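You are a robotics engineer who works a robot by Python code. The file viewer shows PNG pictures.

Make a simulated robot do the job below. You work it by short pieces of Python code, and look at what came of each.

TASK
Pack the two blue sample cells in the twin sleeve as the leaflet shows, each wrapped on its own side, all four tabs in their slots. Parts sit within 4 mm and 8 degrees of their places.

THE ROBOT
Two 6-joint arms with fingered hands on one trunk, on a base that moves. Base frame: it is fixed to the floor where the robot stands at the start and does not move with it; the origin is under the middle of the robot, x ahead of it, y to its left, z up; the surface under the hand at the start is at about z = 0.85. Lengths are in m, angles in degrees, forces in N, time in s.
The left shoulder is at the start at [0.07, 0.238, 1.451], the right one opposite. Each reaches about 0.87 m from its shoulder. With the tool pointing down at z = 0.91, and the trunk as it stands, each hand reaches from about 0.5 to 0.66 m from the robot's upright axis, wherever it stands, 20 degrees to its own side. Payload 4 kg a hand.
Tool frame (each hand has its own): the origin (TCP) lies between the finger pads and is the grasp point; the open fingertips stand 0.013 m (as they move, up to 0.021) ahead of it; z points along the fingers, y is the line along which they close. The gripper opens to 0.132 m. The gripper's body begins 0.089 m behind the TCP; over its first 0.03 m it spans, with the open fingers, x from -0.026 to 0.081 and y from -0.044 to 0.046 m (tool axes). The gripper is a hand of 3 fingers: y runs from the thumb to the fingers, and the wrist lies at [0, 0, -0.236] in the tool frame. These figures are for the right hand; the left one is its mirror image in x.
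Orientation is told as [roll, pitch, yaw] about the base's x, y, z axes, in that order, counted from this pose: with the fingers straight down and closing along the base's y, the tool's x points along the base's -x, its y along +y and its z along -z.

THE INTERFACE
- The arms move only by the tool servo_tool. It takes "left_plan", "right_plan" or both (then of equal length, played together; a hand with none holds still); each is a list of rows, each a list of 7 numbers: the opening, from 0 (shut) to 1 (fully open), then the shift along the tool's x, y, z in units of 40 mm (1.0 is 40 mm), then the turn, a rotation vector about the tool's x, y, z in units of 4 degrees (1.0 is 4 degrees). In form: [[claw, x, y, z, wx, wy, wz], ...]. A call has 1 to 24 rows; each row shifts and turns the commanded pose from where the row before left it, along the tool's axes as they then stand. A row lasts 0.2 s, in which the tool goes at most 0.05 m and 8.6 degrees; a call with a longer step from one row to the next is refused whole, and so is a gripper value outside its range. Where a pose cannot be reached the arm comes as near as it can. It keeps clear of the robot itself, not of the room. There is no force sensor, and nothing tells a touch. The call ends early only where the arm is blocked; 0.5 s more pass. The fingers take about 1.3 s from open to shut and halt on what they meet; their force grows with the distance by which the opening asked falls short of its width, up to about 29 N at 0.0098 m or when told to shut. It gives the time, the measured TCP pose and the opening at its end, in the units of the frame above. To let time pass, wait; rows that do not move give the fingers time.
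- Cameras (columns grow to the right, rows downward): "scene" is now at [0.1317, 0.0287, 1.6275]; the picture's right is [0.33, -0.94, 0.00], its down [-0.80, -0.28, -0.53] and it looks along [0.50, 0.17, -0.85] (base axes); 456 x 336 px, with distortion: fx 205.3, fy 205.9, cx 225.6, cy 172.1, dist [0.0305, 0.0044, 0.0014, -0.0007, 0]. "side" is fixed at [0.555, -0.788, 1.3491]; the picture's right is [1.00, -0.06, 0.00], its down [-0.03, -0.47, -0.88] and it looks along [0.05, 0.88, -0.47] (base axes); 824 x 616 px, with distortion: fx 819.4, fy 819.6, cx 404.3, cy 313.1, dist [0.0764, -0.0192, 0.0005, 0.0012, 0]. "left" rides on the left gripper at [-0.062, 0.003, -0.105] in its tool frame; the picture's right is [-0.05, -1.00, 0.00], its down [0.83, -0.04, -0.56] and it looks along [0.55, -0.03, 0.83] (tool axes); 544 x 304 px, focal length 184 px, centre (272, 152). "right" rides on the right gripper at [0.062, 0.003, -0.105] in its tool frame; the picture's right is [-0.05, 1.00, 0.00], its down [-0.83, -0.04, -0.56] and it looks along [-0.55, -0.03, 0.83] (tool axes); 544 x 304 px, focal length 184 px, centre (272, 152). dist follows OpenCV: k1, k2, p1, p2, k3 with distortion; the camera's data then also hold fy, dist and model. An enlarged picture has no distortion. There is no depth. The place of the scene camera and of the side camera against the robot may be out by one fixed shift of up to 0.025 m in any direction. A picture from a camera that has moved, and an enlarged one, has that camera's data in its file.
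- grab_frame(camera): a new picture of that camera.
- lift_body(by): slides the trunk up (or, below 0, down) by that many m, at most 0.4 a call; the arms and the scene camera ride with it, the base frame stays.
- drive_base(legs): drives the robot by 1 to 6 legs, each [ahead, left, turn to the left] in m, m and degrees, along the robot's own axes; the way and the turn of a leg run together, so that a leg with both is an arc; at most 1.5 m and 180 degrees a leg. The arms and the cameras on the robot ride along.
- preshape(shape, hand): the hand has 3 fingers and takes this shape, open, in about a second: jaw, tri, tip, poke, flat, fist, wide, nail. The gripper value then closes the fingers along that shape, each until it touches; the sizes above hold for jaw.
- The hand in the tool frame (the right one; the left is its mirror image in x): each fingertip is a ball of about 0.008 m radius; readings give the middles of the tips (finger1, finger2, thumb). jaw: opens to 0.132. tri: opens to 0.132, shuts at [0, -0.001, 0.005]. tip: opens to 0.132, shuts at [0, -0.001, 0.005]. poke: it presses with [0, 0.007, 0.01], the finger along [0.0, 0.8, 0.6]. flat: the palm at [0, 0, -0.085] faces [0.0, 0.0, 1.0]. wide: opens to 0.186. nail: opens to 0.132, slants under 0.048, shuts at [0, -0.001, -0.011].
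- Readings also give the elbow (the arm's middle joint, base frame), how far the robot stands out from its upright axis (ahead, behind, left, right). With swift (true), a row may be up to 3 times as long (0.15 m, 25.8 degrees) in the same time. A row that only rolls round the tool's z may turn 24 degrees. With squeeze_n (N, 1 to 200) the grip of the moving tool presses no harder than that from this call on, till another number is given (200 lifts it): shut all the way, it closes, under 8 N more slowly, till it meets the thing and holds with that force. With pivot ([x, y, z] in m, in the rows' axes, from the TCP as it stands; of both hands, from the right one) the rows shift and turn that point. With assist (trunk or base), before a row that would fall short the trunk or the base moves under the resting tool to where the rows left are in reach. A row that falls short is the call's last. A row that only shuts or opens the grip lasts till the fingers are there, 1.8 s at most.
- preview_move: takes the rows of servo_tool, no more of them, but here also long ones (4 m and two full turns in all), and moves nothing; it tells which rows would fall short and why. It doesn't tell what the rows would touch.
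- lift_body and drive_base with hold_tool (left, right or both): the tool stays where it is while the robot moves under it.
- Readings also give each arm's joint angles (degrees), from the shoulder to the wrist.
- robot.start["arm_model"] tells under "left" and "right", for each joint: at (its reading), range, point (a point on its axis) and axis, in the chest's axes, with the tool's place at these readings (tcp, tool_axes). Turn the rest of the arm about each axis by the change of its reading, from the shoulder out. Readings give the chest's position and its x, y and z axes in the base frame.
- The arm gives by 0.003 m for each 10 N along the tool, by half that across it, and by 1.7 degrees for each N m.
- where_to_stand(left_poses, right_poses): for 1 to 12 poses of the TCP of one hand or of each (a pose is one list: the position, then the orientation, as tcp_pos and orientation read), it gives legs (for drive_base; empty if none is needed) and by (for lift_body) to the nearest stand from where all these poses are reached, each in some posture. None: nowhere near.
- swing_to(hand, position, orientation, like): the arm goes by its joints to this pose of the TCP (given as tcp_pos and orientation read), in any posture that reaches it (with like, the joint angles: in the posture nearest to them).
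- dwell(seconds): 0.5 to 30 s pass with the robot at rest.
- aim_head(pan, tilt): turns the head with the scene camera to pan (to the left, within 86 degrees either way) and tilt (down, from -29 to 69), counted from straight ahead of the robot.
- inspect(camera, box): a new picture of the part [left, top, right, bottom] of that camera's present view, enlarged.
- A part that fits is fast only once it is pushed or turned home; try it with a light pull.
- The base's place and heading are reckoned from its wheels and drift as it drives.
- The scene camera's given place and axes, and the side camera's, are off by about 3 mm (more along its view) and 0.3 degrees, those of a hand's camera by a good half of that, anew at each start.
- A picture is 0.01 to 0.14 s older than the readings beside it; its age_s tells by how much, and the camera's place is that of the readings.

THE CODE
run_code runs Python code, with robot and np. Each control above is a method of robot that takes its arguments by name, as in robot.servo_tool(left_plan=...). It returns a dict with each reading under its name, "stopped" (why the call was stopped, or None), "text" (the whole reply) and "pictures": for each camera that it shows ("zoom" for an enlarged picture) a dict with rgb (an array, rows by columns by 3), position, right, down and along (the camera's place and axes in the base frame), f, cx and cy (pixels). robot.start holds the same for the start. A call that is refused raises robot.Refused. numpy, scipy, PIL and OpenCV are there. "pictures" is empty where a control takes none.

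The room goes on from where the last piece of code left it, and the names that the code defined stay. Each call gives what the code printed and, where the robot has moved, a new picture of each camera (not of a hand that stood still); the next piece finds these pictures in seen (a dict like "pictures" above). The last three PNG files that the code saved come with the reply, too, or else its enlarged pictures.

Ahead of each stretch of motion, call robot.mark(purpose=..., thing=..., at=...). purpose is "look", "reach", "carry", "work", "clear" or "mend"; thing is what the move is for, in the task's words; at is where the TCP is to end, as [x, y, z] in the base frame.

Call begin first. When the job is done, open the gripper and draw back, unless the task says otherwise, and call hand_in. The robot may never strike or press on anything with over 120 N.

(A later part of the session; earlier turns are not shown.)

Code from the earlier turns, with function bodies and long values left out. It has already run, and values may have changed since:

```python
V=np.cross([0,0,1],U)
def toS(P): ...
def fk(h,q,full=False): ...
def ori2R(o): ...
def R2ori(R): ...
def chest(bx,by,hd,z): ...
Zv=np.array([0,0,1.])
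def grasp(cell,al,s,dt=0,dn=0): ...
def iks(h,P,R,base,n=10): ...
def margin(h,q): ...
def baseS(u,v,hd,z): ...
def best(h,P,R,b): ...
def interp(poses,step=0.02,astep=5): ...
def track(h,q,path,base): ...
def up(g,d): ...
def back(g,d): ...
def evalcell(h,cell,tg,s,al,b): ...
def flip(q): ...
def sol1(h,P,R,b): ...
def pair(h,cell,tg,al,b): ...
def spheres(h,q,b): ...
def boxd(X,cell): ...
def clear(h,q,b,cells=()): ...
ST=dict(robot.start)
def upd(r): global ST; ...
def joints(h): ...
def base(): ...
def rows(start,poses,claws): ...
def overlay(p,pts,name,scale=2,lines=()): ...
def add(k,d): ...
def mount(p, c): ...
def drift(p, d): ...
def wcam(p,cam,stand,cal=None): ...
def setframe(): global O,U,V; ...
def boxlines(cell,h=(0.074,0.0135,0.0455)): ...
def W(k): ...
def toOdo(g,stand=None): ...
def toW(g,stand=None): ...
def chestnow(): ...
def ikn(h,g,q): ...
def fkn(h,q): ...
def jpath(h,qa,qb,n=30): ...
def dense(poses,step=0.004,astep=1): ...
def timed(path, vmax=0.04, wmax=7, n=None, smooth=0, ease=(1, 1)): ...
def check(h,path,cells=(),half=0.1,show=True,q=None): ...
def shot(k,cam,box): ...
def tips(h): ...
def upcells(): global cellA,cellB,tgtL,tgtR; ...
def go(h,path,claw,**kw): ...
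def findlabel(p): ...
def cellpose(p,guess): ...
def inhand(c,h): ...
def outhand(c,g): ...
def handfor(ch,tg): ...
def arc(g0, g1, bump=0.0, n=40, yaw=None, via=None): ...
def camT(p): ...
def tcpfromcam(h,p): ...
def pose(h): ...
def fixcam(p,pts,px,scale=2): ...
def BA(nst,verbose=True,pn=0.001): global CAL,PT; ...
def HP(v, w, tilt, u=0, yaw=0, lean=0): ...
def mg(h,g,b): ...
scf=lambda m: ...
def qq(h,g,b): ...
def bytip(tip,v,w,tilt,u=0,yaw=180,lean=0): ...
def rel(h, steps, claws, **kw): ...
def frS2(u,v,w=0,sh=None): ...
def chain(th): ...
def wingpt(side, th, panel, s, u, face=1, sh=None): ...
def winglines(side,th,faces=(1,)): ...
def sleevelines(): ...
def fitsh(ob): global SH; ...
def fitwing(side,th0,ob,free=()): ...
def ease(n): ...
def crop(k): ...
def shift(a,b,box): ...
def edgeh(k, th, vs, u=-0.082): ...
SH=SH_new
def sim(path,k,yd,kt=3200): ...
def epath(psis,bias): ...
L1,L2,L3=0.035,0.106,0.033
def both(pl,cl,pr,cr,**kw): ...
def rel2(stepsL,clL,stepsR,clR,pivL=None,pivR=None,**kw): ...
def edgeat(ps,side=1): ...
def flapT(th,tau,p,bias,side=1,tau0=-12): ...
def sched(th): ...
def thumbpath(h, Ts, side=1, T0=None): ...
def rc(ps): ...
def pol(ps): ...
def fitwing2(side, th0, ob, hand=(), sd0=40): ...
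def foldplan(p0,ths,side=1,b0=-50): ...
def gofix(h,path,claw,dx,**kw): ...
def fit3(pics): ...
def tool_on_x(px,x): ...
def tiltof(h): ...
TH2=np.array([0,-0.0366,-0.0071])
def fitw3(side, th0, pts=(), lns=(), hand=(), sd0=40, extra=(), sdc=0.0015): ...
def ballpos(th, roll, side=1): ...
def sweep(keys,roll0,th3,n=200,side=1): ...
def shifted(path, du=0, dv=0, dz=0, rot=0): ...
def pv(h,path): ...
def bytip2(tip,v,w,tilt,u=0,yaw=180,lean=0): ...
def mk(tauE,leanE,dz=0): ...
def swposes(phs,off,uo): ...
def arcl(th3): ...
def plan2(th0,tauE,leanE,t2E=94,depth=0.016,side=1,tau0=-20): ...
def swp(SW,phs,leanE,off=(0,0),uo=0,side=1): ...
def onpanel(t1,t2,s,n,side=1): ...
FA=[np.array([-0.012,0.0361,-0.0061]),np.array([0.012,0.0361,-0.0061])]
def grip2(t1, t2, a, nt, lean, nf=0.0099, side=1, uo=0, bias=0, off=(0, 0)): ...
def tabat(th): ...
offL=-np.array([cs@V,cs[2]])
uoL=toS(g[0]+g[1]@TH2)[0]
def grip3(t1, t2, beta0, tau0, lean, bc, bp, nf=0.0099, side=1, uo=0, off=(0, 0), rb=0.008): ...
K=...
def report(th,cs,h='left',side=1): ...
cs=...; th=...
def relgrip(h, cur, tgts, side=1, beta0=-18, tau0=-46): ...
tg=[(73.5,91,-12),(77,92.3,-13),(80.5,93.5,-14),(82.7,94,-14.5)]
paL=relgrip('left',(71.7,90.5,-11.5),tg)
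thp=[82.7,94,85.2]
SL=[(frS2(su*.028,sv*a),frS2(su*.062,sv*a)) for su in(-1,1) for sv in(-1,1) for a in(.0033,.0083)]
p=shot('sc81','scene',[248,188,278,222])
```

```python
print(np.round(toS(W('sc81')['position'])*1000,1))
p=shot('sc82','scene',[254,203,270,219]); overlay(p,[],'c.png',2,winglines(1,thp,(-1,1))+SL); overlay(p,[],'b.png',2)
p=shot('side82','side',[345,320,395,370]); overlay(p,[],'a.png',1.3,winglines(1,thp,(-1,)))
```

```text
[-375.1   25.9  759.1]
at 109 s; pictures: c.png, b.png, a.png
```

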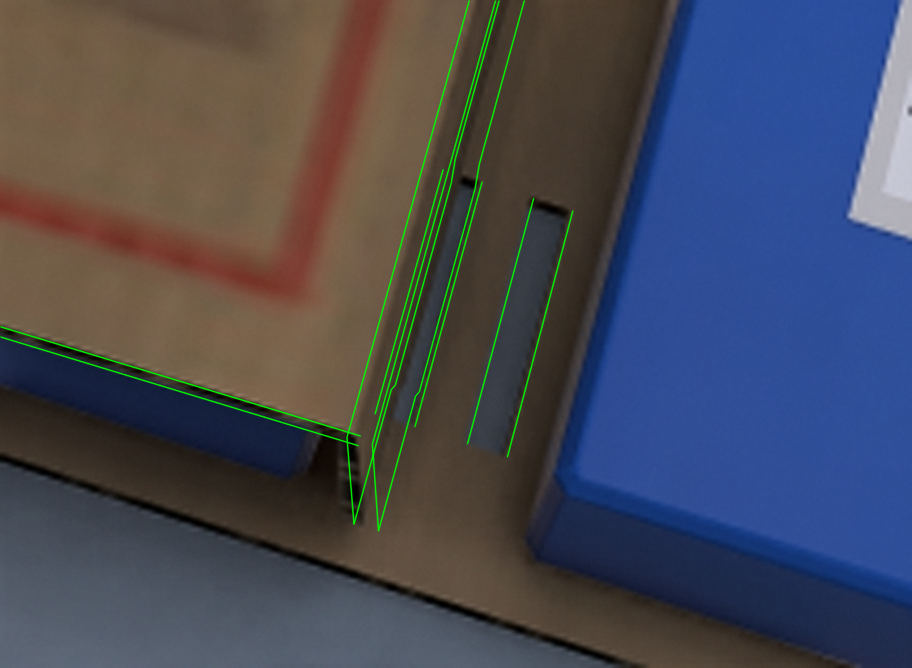

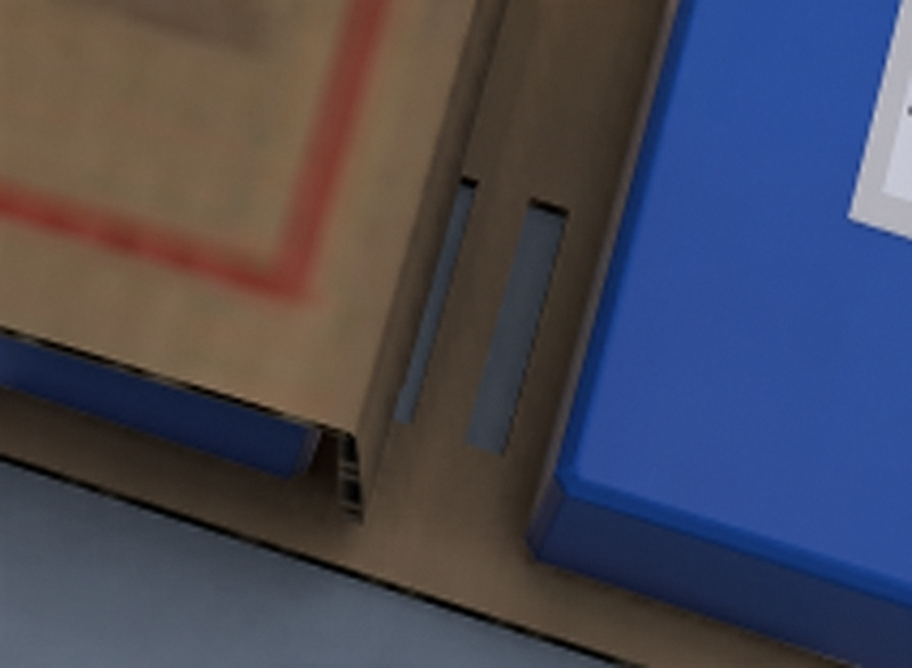

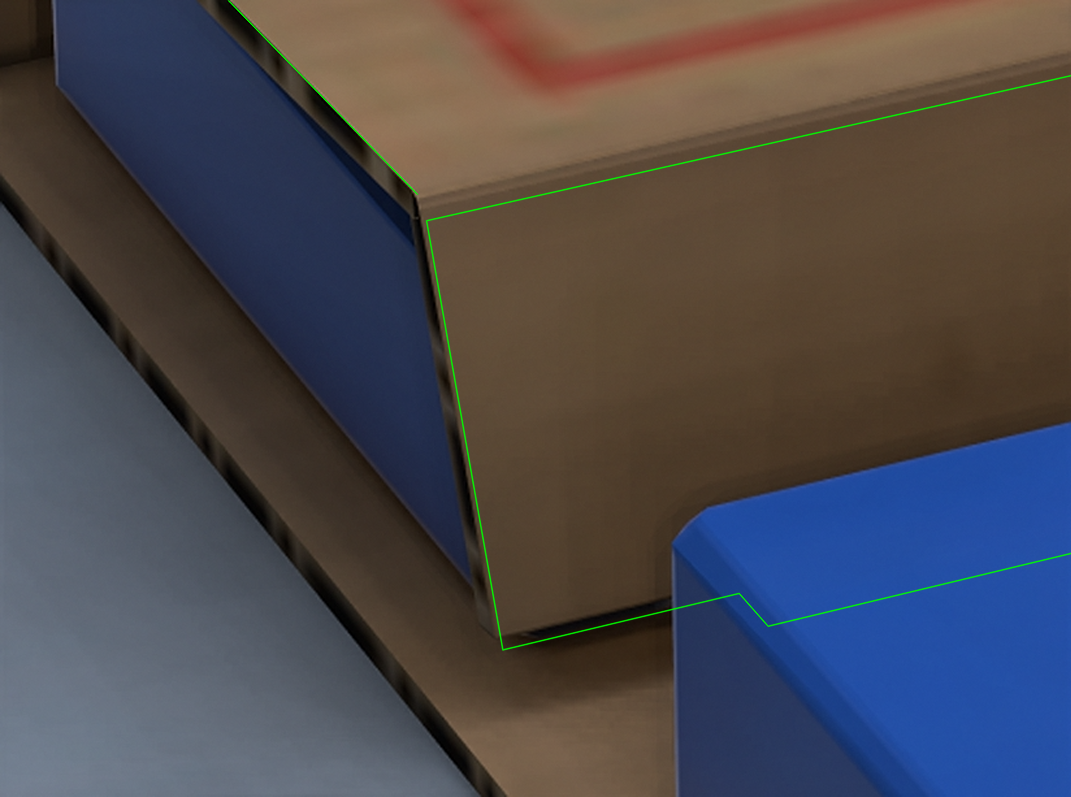

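```python
from scipy.optimize import fsolve
def solve12(v,w,t3): return fsolve(lambda x:tabat([x[0],x[1],t3])-[v,w],[85,93])
tg=[tuple(solve12(v,w,85.2))+(le,) for v,w,le in[(4.6,2.8,-14.7),(4.3,0.7,-15),(4.3,-1.7,-15),(4.3,-4.0,-15)]]; print(np.round(tg,1))
paL=relgrip('left',(82.7,94,-14.5),tg); print(pv('left',paL))
robot.mark(purpose='work',thing='left tabs of the twin sleeve',at=[float(x) for x in paL[-1][0]])
r=go('left',paL,0.42); print(ST['left_fingertips'])
thp=[86,94,86]
p=shot('side83','side',[315,270,415,370]); overlay(p,[],'a.png',1.3,winglines(1,thp,(-1,)))
p=shot('sc83','scene',[254,203,270,219]); overlay(p,[],'b.png',2)
p=shot('side84','side',[345,320,395,370]); overlay(p,[],'c.png',1.3)
```

```text
[[ 84.7  92.5 -14.7]
 [ 86.2  92.1 -15. ]
 [ 87.5  92.2 -15. ]
 [ 88.7  92.1 -15. ]]
ok
left t 110.6 S [-2.8 73.4 34.8] err [-1.2  0.3  1.2] [-0.  -0.  -0.3] w 0.0554 q [ 32. -13.  47.   2. -93. -84.]
  tips [[-13.4, 40.8, 50.1], [10.3, 38.8, 44.0], [-1.1, 110.8, 33.8]]
[[-0.0125, 0.035, -0.0057], [0.0121, 0.0357, -0.0057], [0.0, -0.0369, -0.0064]]
at 111 s; pictures: scene, left, side, a.png, b.png, c.png
```

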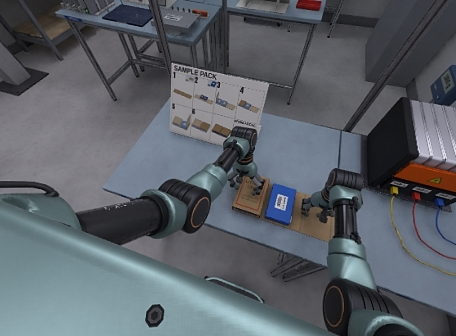

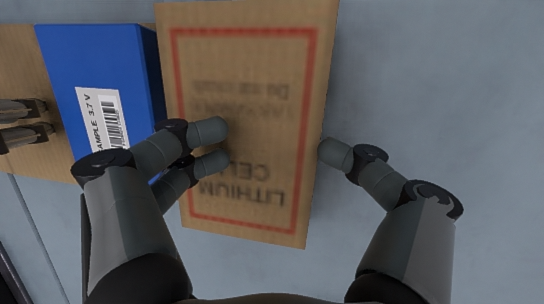

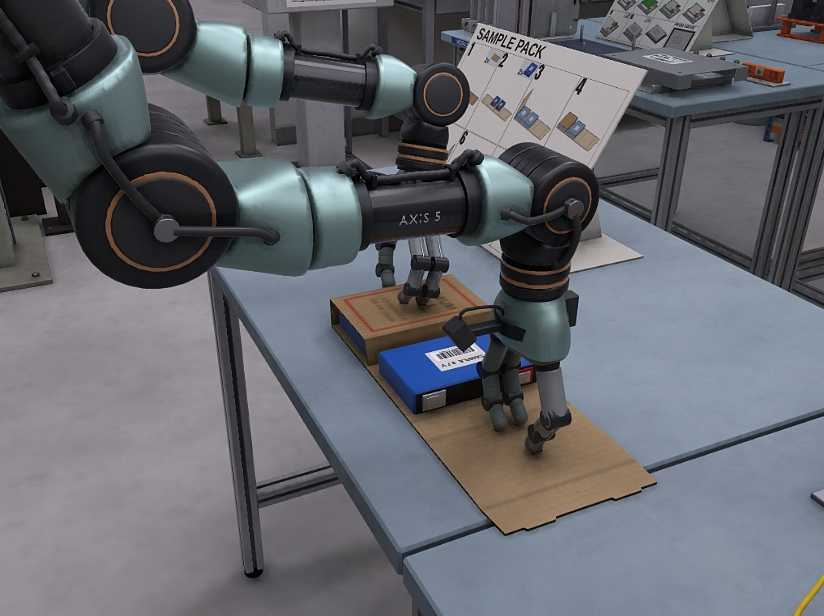

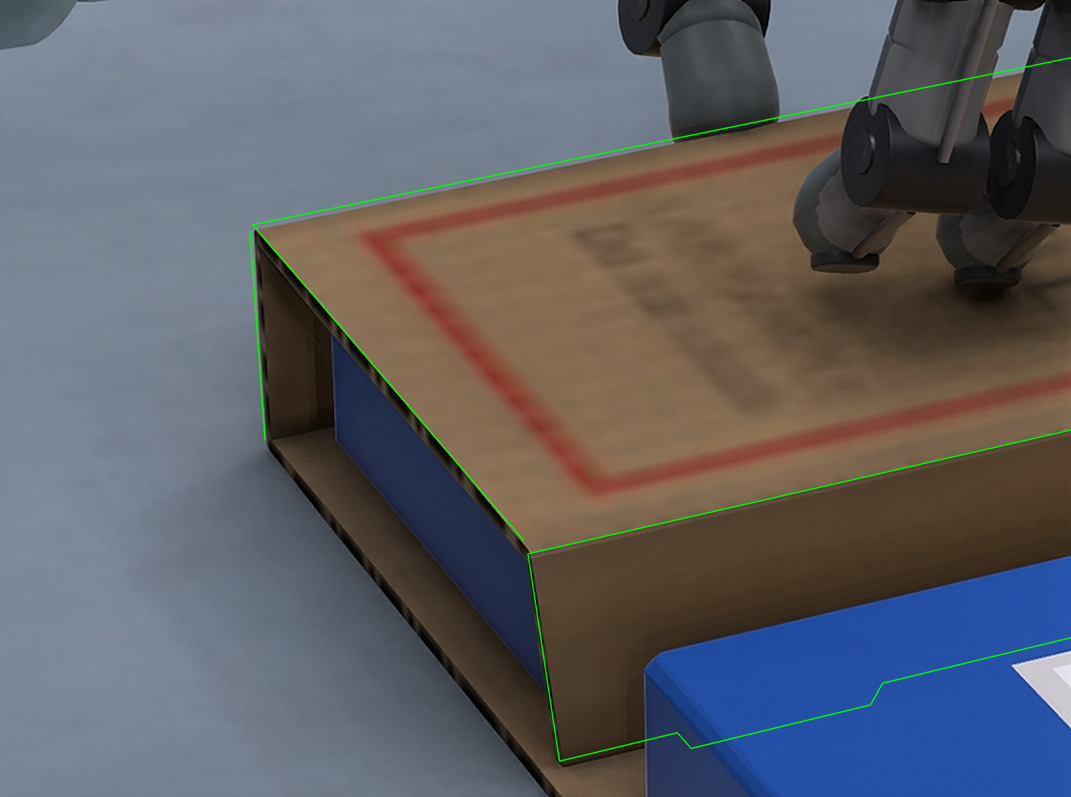

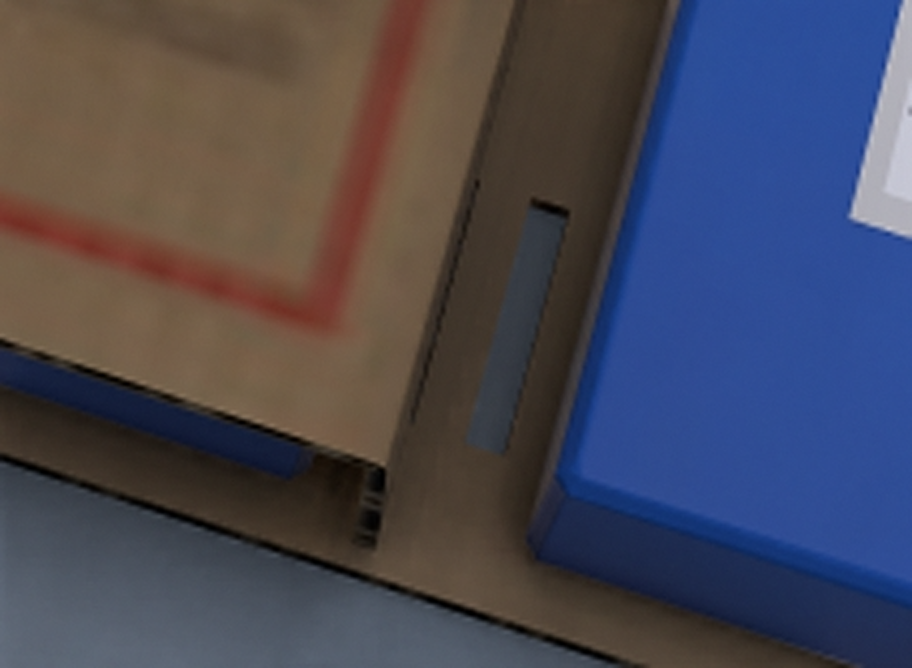

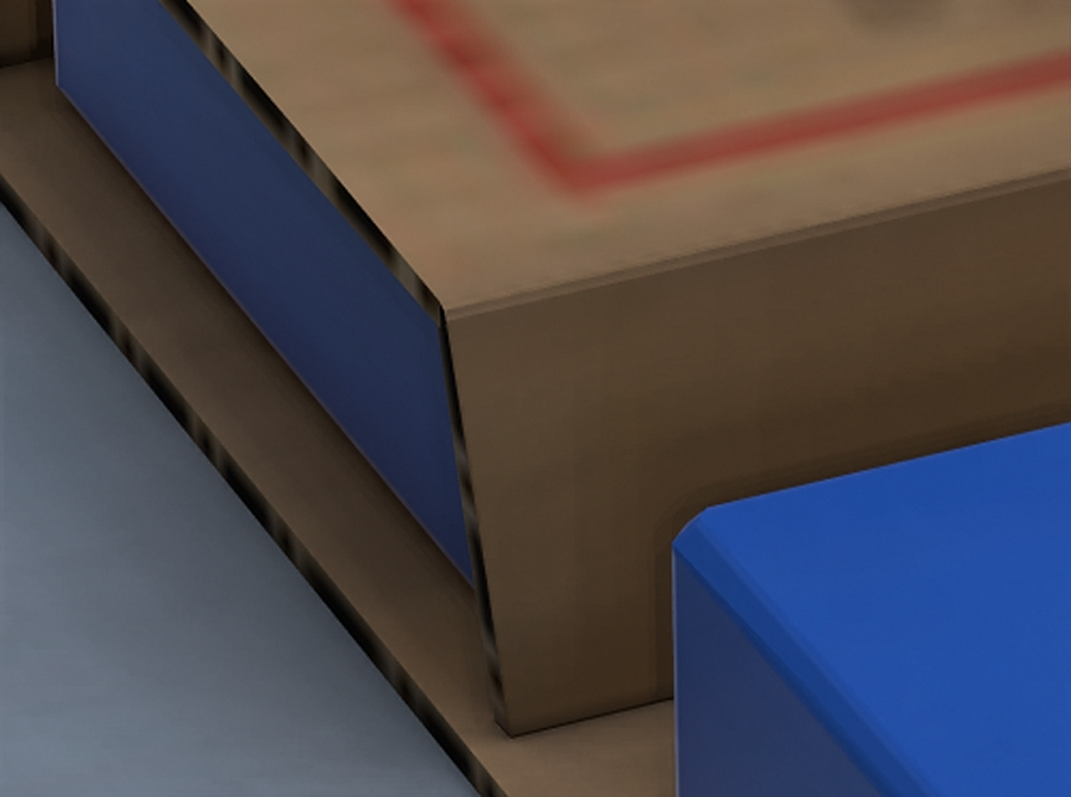

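```python
robot.mark(purpose='work',thing='left tabs of the twin sleeve',at=[float(x) for x in pose('left')[0]-0.002*Zv-0.002*V])
r=rel('left',[(0,-1,-0.4,0.9),(0,-2,-0.8,1.8),(0,-2,-0.8,1.8)],0.42,piv=(0,0.1105,0.034))
p=shot('side85','side',[315,270,415,370]); overlay(p,[],'a.png',1.3,winglines(1,[90,90,90],(-1,)))
p=shot('side86','side',[345,320,395,370]); overlay(p,[],'c.png',1.3)
p=shot('sc86','scene',[254,203,270,219]); overlay(p,[],'b.png',2)
```

```text
left t 111.7 w 0.0545 [[-0.0125, 0.035, -0.0057], [0.0122, 0.035, -0.0067], [-0.0012, -0.0381, -0.0068]] q [ 32. -13.  46.   0. -92. -83.]
  tips [[-15.0, 39.1, 48.2], [9.1, 38.0, 43.0], [-3.2, 110.8, 34.1]]
at 112 s; pictures: scene, side, a.png, c.png, b.png
```

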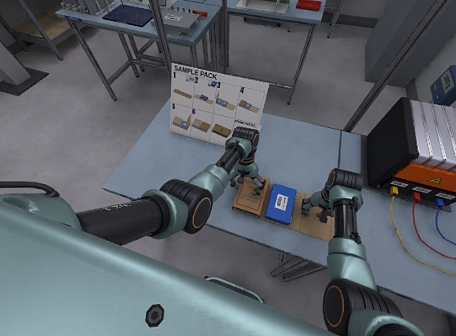

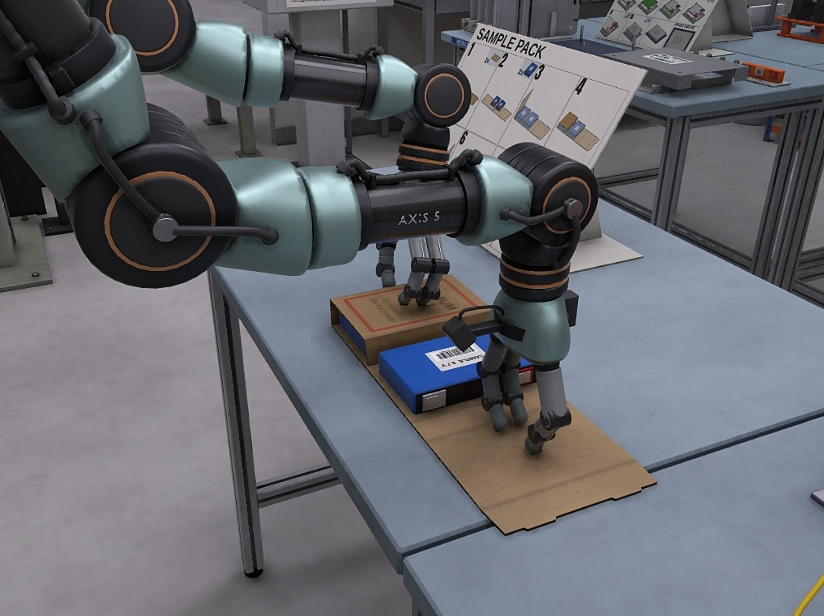

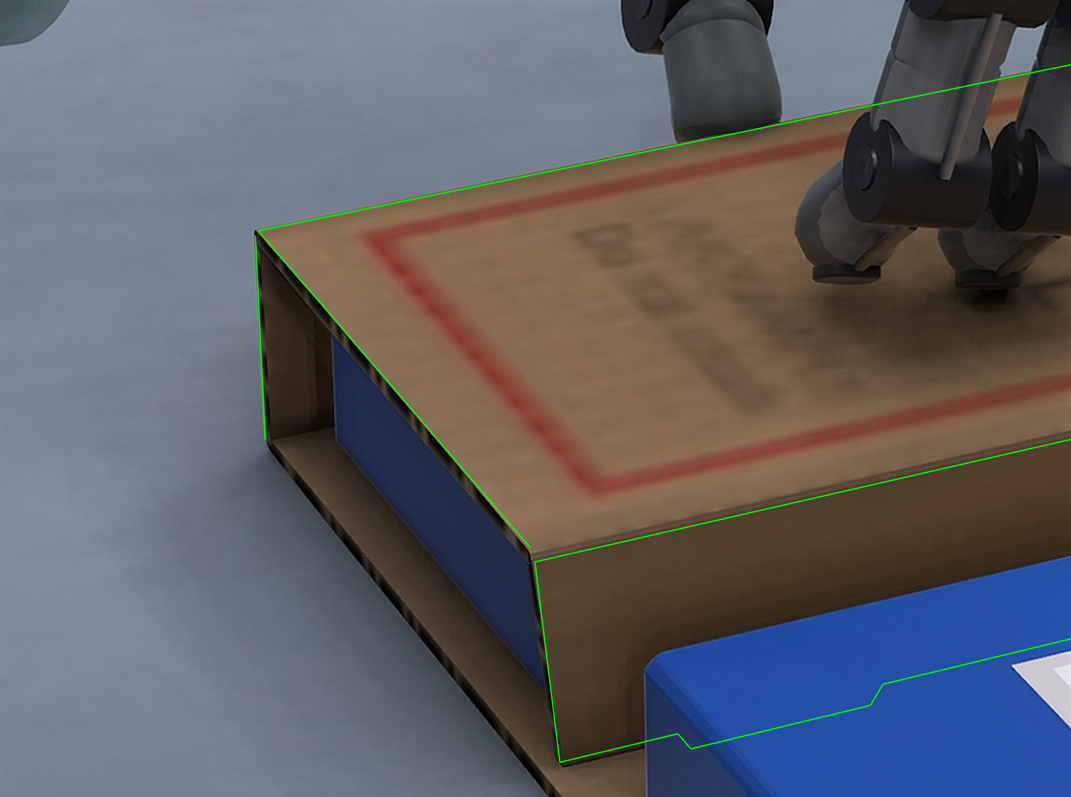

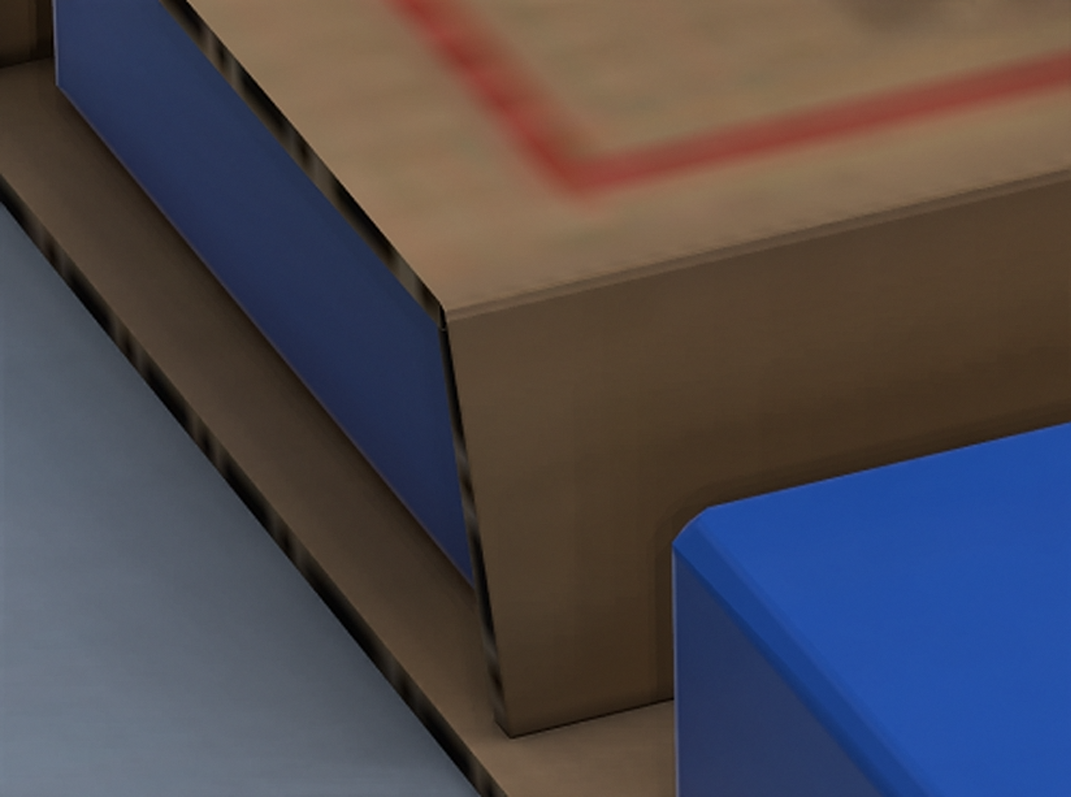

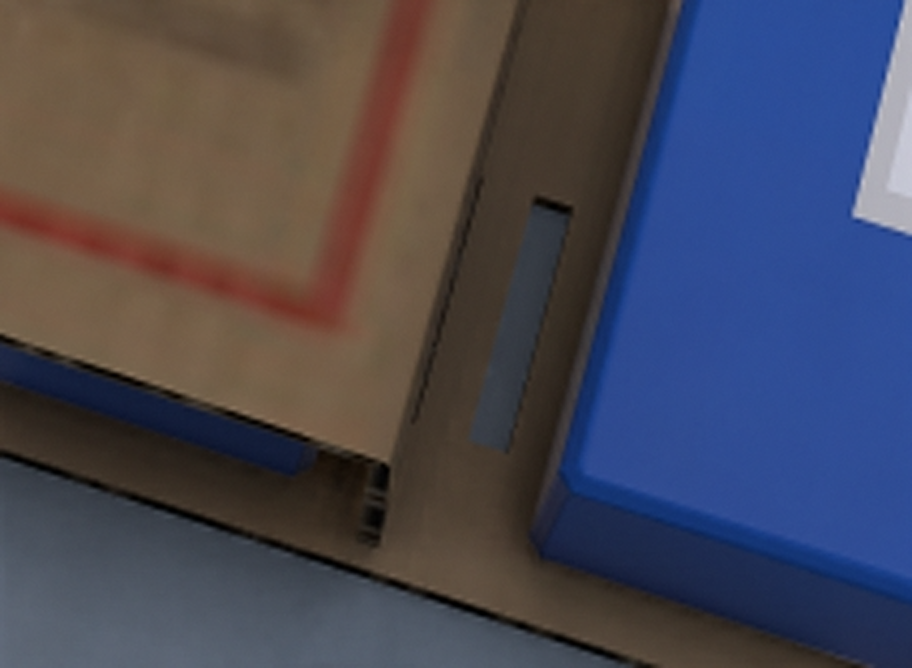

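```python
robot.mark(purpose='clear',thing='left wing of the twin sleeve',at=[float(x) for x in pose('left')[0]+0.005*Zv+0.006*V])
r=rel('left',[(0,2.5,0.5,-2),(0,5,0.5,-5),(0,7,0,-8)],0.42,piv=(0,0.1105,0.034))
p=shot('side87','side',[315,270,415,370]); overlay(p,[],'a.png',1.3,winglines(1,[90,90,90],(-1,)))
p=shot('side88','side',[345,320,395,370]); overlay(p,[],'c.png',1.3)
p=shot('sc88','scene',[254,203,270,219]); overlay(p,[],'b.png',2)
```

```text
left t 113.4 w 0.0545 [[-0.0125, 0.035, -0.0057], [0.0118, 0.0363, -0.0055], [-0.0004, -0.0363, -0.0067]] q [ 31. -10.  48.  10. -93. -87.]
  tips [[-14.1, 47.0, 54.6], [9.3, 43.8, 48.8], [-2.1, 114.5, 31.6]]
at 113 s; pictures: scene, left, side, a.png, c.png, b.png
```

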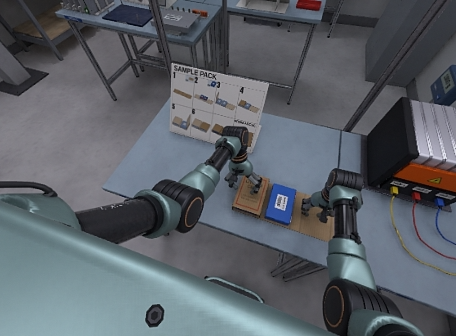

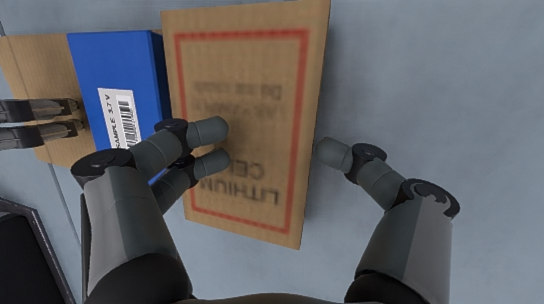

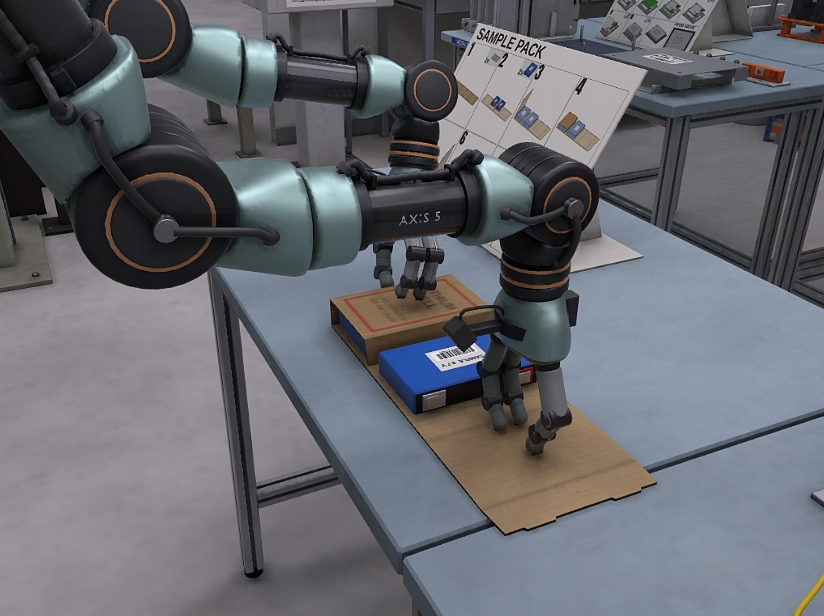

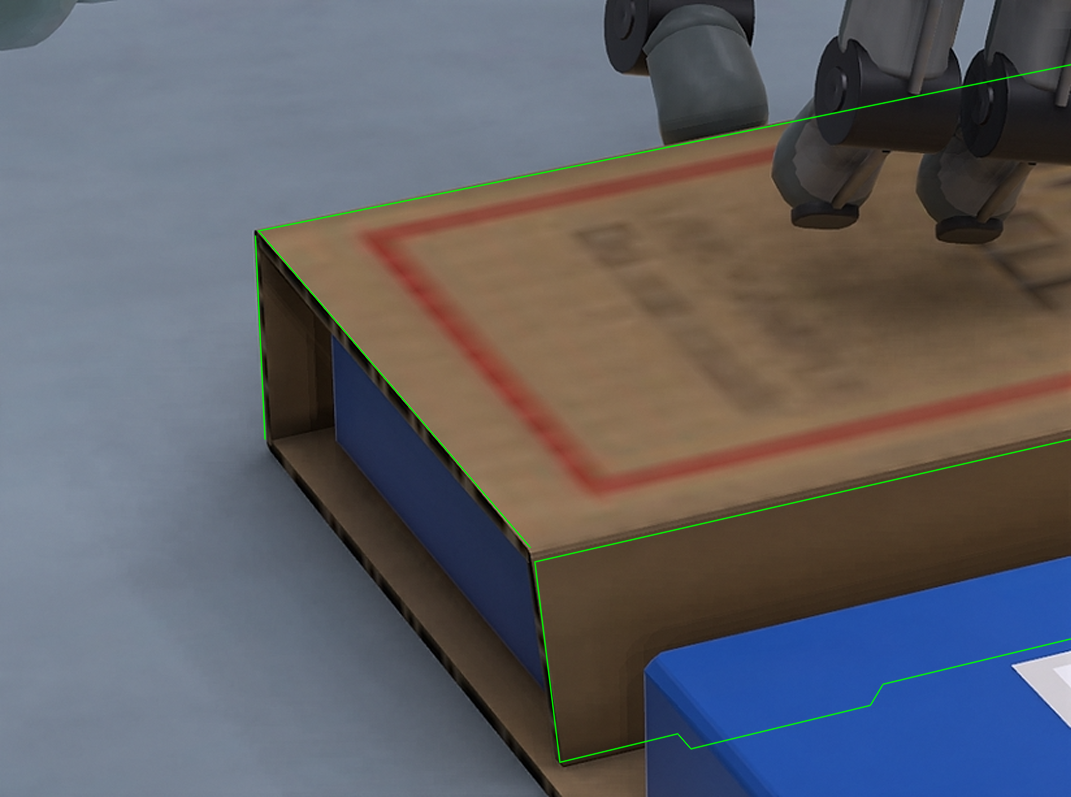

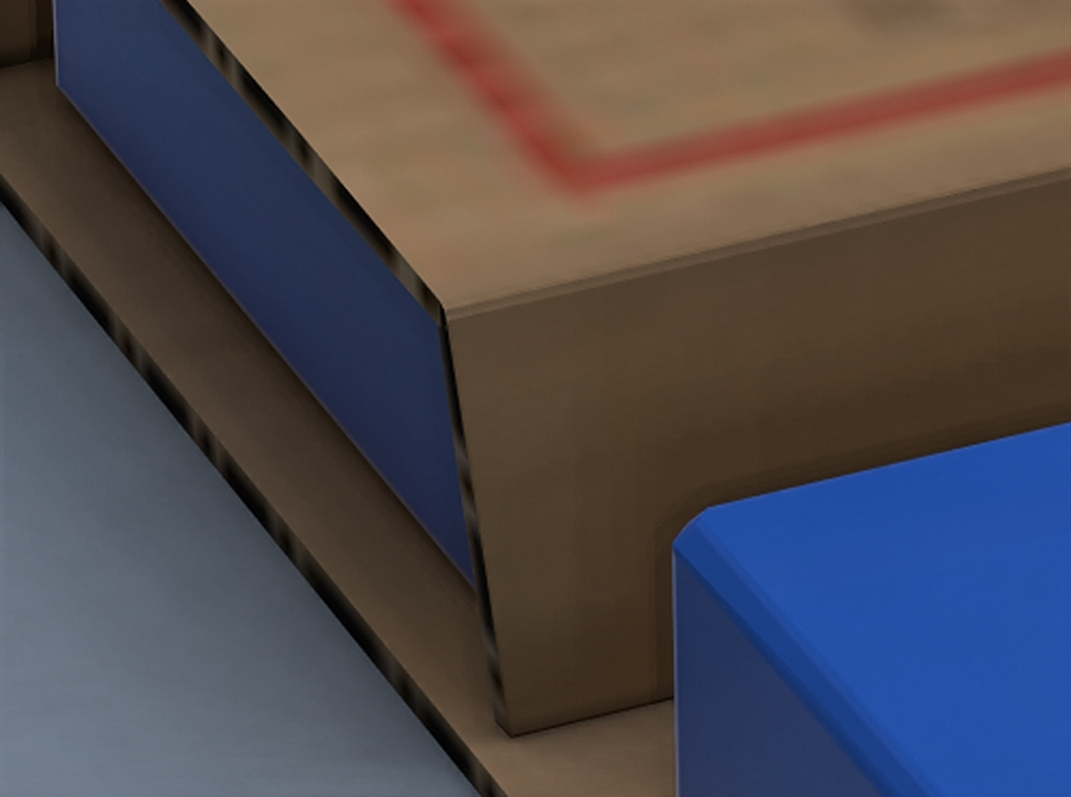

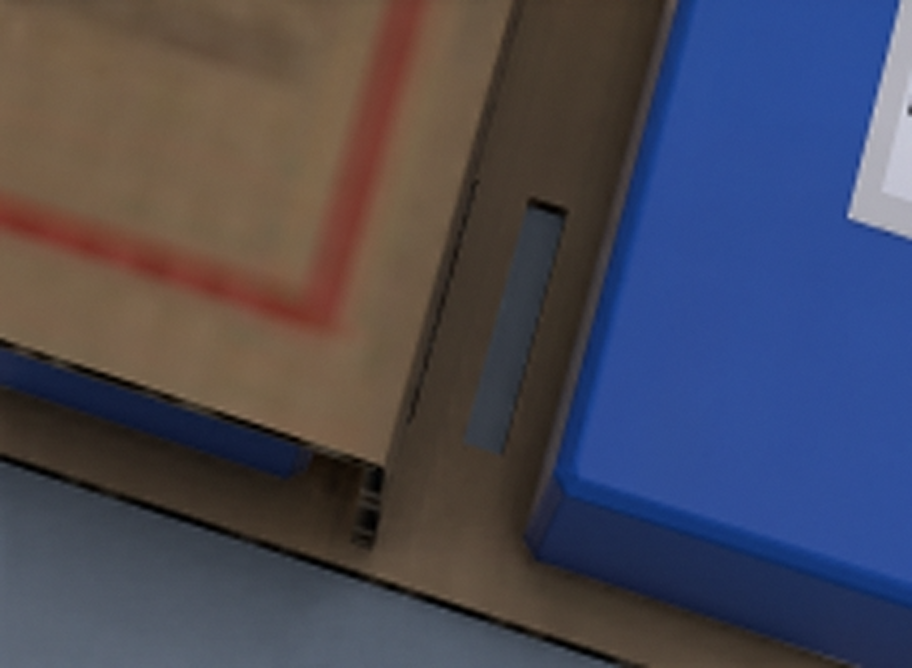

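```python
import linecache
fn=edgeat.__code__.co_filename; print(fn, foldplan.__code__.co_filename)
keys_=[k for k in linecache.cache if 'edgeat' in ''.join(linecache.cache[k][2]) ] if all(len(v)>2 for v in linecache.cache.values()) else [k for k,v in linecache.cache.items() if len(v)>2 and 'edgeat' in ''.join(v[2])]
print(keys_)
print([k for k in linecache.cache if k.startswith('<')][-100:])
```

```text
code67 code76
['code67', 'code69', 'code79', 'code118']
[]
at 113 s; pictures: none, as the robot has not moved
```

```python
gl=pose('left'); gw=toW(gl); Tl=toS(gw[0]+gw[1]@TH2); tl=tiltof('left'); print(Tl*1000,tl)
seq=[(0,-0.003,tl-2.5,-13),(0,-0.008,tl-5.5,-10),(-0.0003,-0.013,-22,-7),(-0.0015,-0.0165,-23.2,-5),(-0.004,-0.0185,-23.5,-4),(-0.0053,0.012-Tl[2],-23.5,-4)]
pl=[bytip2(TH2,Tl[1]+dv,Tl[2]+dw,t,0,180,l) for dv,dw,t,l in seq]
for P,R in pl:
    g_=toW((P,R)); print(np.round(toS(g_[0]+g_[1]@TH2)*1000,1),[np.round(toS(g_[0]+g_[1]@x)*1000,1) for x in FA])
print(pv('left',pl))
pre=np.array([0,0,0.005])
pr=[toOdo(HP(v,w,t)) for v,w,t in[(-0.1935,0.017,0),(-0.199,0.027,1),(-0.218,0.035,3),(-0.245,0.037,5.5),(-0.265,0.034,7.3),(-0.272,0.030,8)]]
pr=[(P+pre,R) for P,R in pr]
print(pv('right',pr)); check('right',pr[-1:],half=0.09);
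```

```text
[ -1.5595 114.906   31.7884] -17.0323134631872
[  0.  114.9  28.8] [array([-11.9,  47. ,  54.7]), array([11.5, 45.2, 49.6])]
[  0.  114.9  23.8] [array([-12. ,  48.2,  52.7]), array([11.6, 46.6, 48.8])]
[ -0.  114.6  18.8] [array([-12. ,  47.4,  46.5]), array([11.8, 46.3, 43.7])]
[  0.  113.4  15.3] [array([-12. ,  46.6,  44. ]), array([11.9, 45.8, 42.1])]
[  0.  110.9  13.3] [array([-12. ,  44.2,  42.1]), array([11.9, 43.5, 40.6])]
[  0.  109.6  12. ] [array([-12. ,  42.9,  40.8]), array([11.9, 42.2, 39.3])]
ok
ok
[   0 -272   35] [ 17   9  72  16 -90 -93] 25  {'table': 0.111, 'leaf': 0.436, 'fing': 0.012}
at 113 s; pictures: scene, side
```

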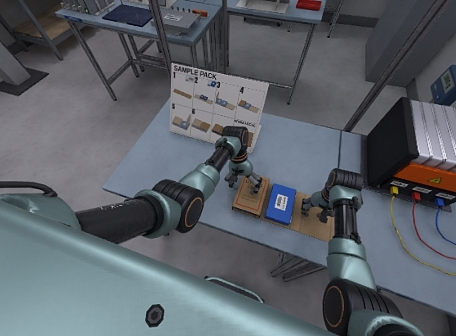

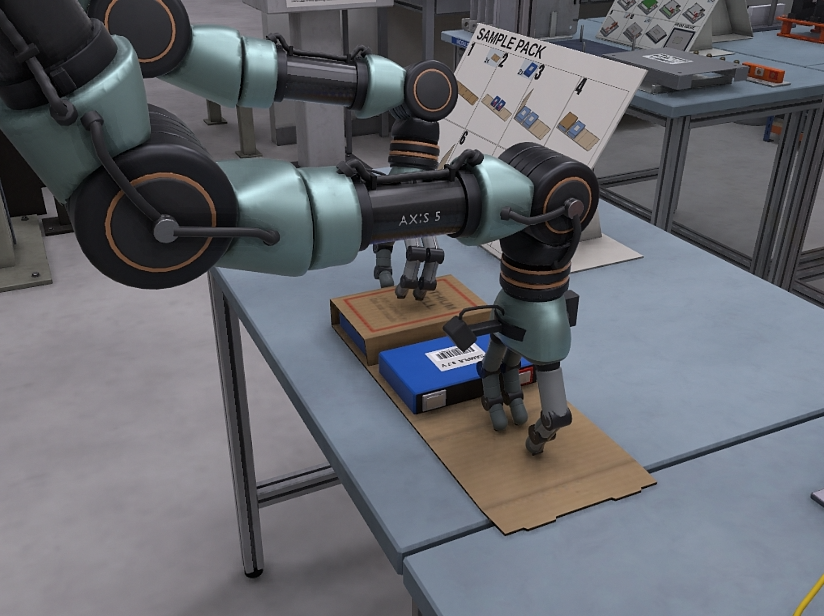

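```python
pl=[(P+Zv*0.001*min(1,i/3),R) for i,(P,R) in enumerate(pl)]
robot.mark(purpose='reach',thing='right wing of the twin sleeve',at=[float(x) for x in pr[-1][0]-pre])
r=both(pl,0.42,pr,[0.2,0.32,0.48,0.64,0.8,0.95])
r=upd(robot.preshape(shape='nail',hand='right')); print(ST['right_fingertips'],ST['clock'],np.round(toS(toW(pose('right'))[0])*1000,1))
p=shot('side90','side',[440,400,680,560]); overlay(p,[],'a.png',1.3,winglines(-1,[0,0,0],(1,)))
p=shot('r90','right',[60,0,460,304]); overlay(p,[],'b.png',2,winglines(-1,[0,0,0],(1,)))
p=shot('l90','left',[190,60,400,260]); overlay(p,[],'c.png',2,winglines(1,[88.5,91.5,87],(-1,)))
```

```text
left t 115.8 S [ 1.6 73.8 23.7] err [2.1 0.6 2.6] w 0.0549 q [ 20.  -8.  62.  16. -86. -89.] [[-0.0125, 0.035, -0.0057], [0.0118, 0.0363, -0.0055], [-0.0003, -0.0372, -0.0071]]
  tips [[-10.5, 44.3, 43.6], [13.7, 42.5, 42.5], [1.7, 110.8, 15.3]]
right t 115.8 S [  -1.4 -271.9   27.1] err [-1.4  0.1 -7.9] w 0.1241 q [ 16.   9.  72.  16. -89. -93.] [[0.0121, 0.0705, 0.0057], [-0.0112, 0.0702, 0.0052], [0.0001, -0.0722, 0.0041]]
  tips [[-13.4, -201.3, 31.2], [9.9, -201.7, 31.6], [-1.5, -342.9, 13.2]]
[[0.0115, 0.0741, 0.0056], [-0.0119, 0.0744, 0.0054], [-0.0001, -0.0748, 0.004]] 116.7 [  -1.3 -271.8   27.3]
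at 117 s; pictures: scene, right, left, side, a.png, b.png, c.png
```

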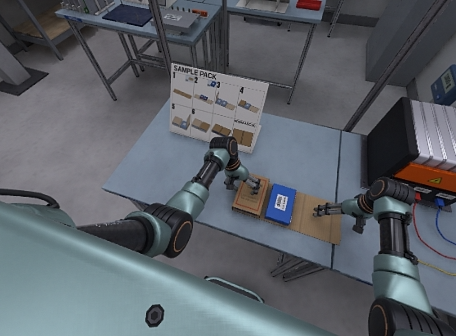

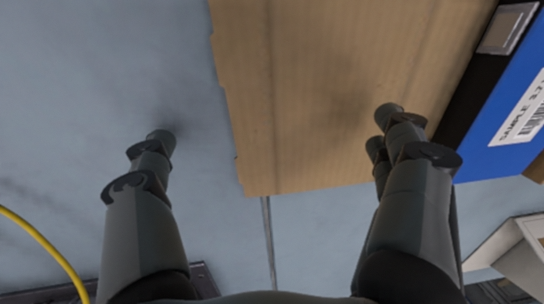

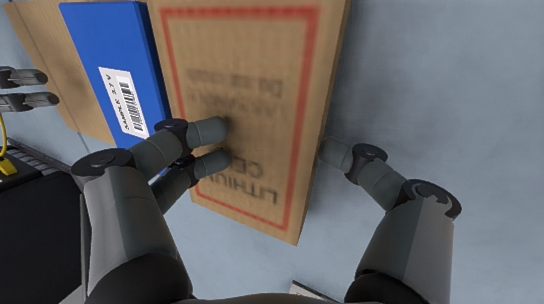

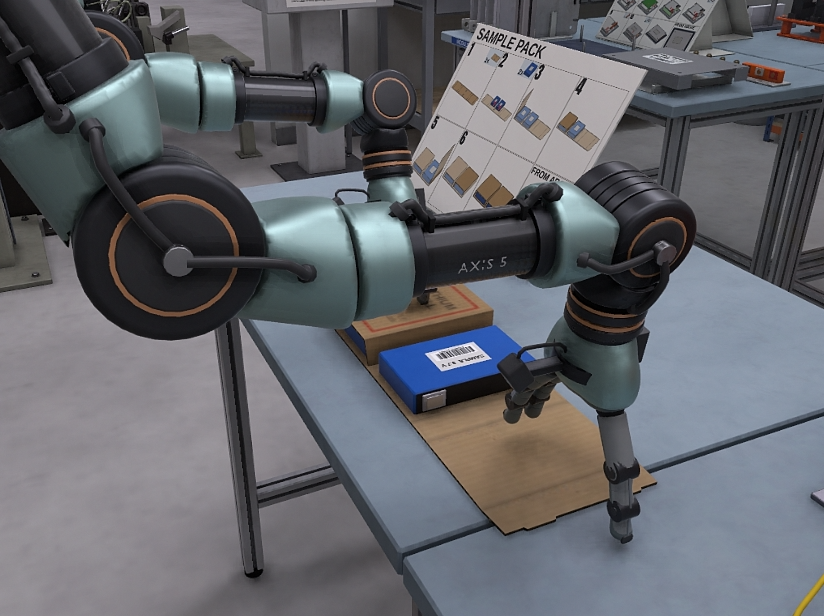

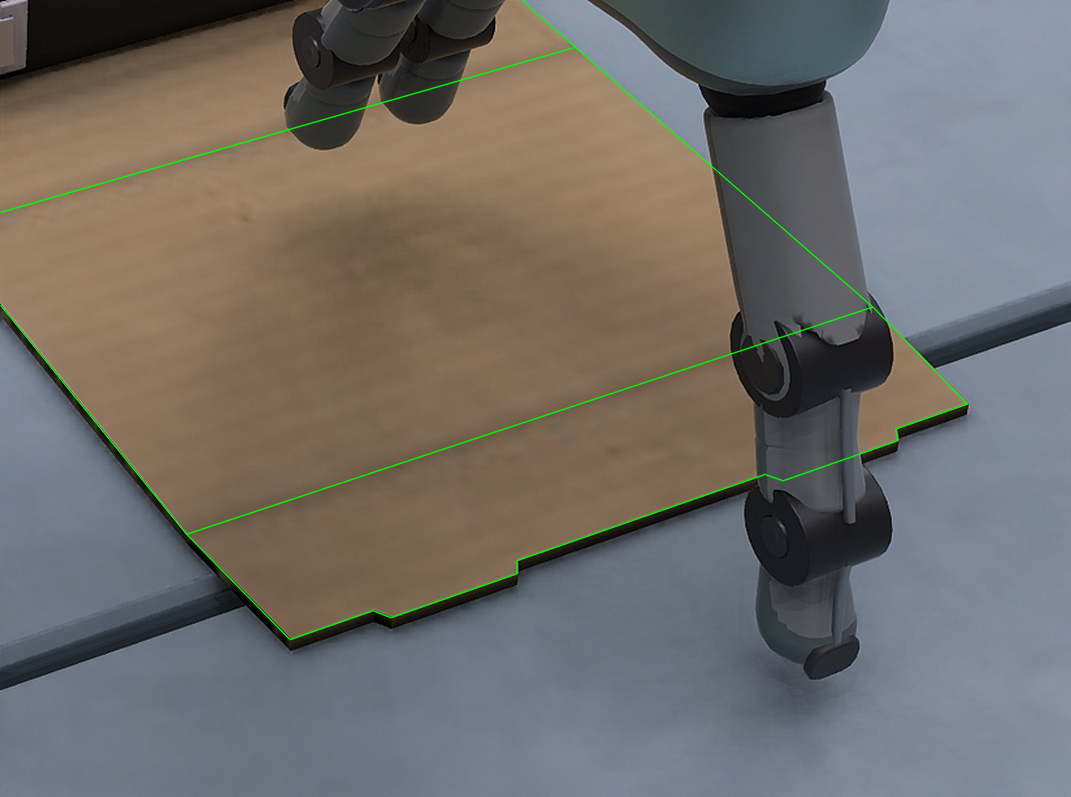

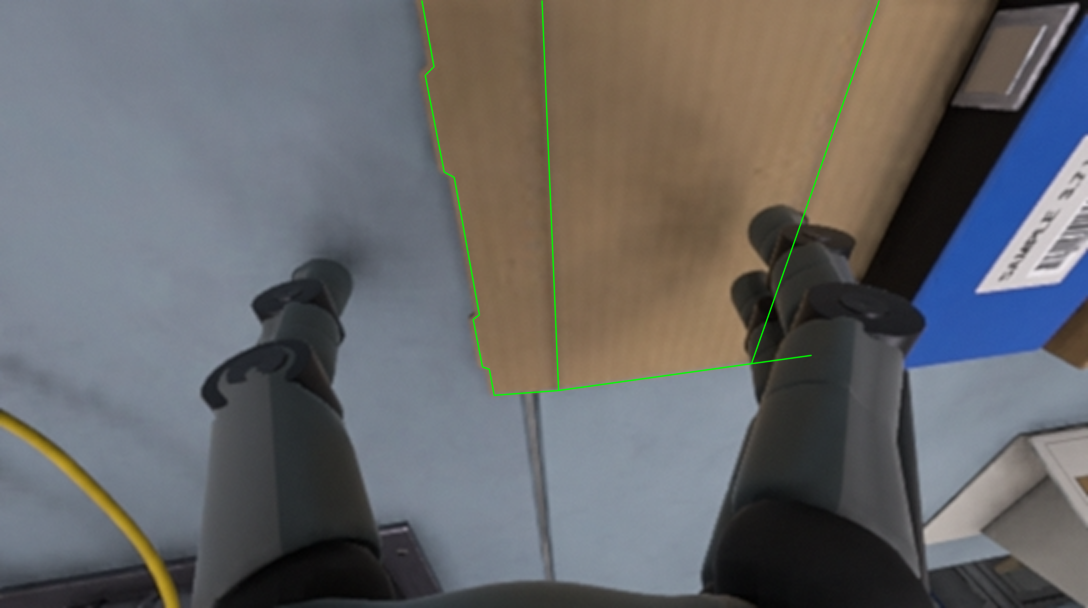

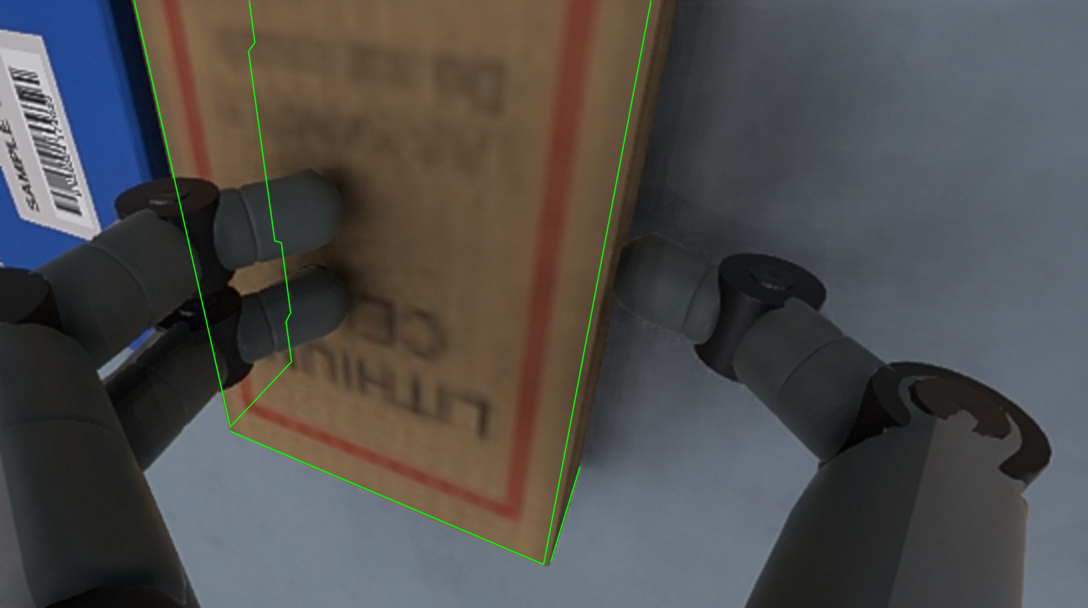

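```python
pr=[toOdo(HP(v/1000,w/1000,8)) for v,w in[(-272.5,27.3),(-274,26.5),(-276,24),(-278,18.5),(-279.8,11),(-280.8,5.5),(-281,3.2)]]
robot.mark(purpose='reach',thing='right wing of the twin sleeve',at=[float(x) for x in pr[-1][0]])
r=go('right',pr,[0.85,0.7,0.55,0.4,0.28,0.24,0.24],squeeze_n=30); print(ST['right_fingertips'])
p=shot('side91','side',[530,460,630,535]); overlay(p,tips('right'),'a.png',1.3,winglines(-1,[0,0,0],(1,)))
p=shot('r91','right',[170,40,350,220]); overlay(p,tips('right'),'b.png',2,winglines(-1,[0,0,0],(1,)))
overlay(W('l43'),[],'c.png',2)
```

```text
right t 118.8 S [   0.2 -279.7    1.5] err [ 0.3  1.3 -1.7] [-0.  -0.2 -0. ] w 0.0332 q [ 17.   9.  66.  17. -84. -95.]
  tips [[-12.0, -257.3, 15.7], [12.2, -257.5, 15.0], [-0.5, -308.3, 10.3]]
[[0.0122, 0.0242, -0.0109], [-0.012, 0.0239, -0.0102], [0.0007, -0.0271, -0.0127]]
at 119 s; pictures: scene, right, side, a.png, b.png, c.png
```

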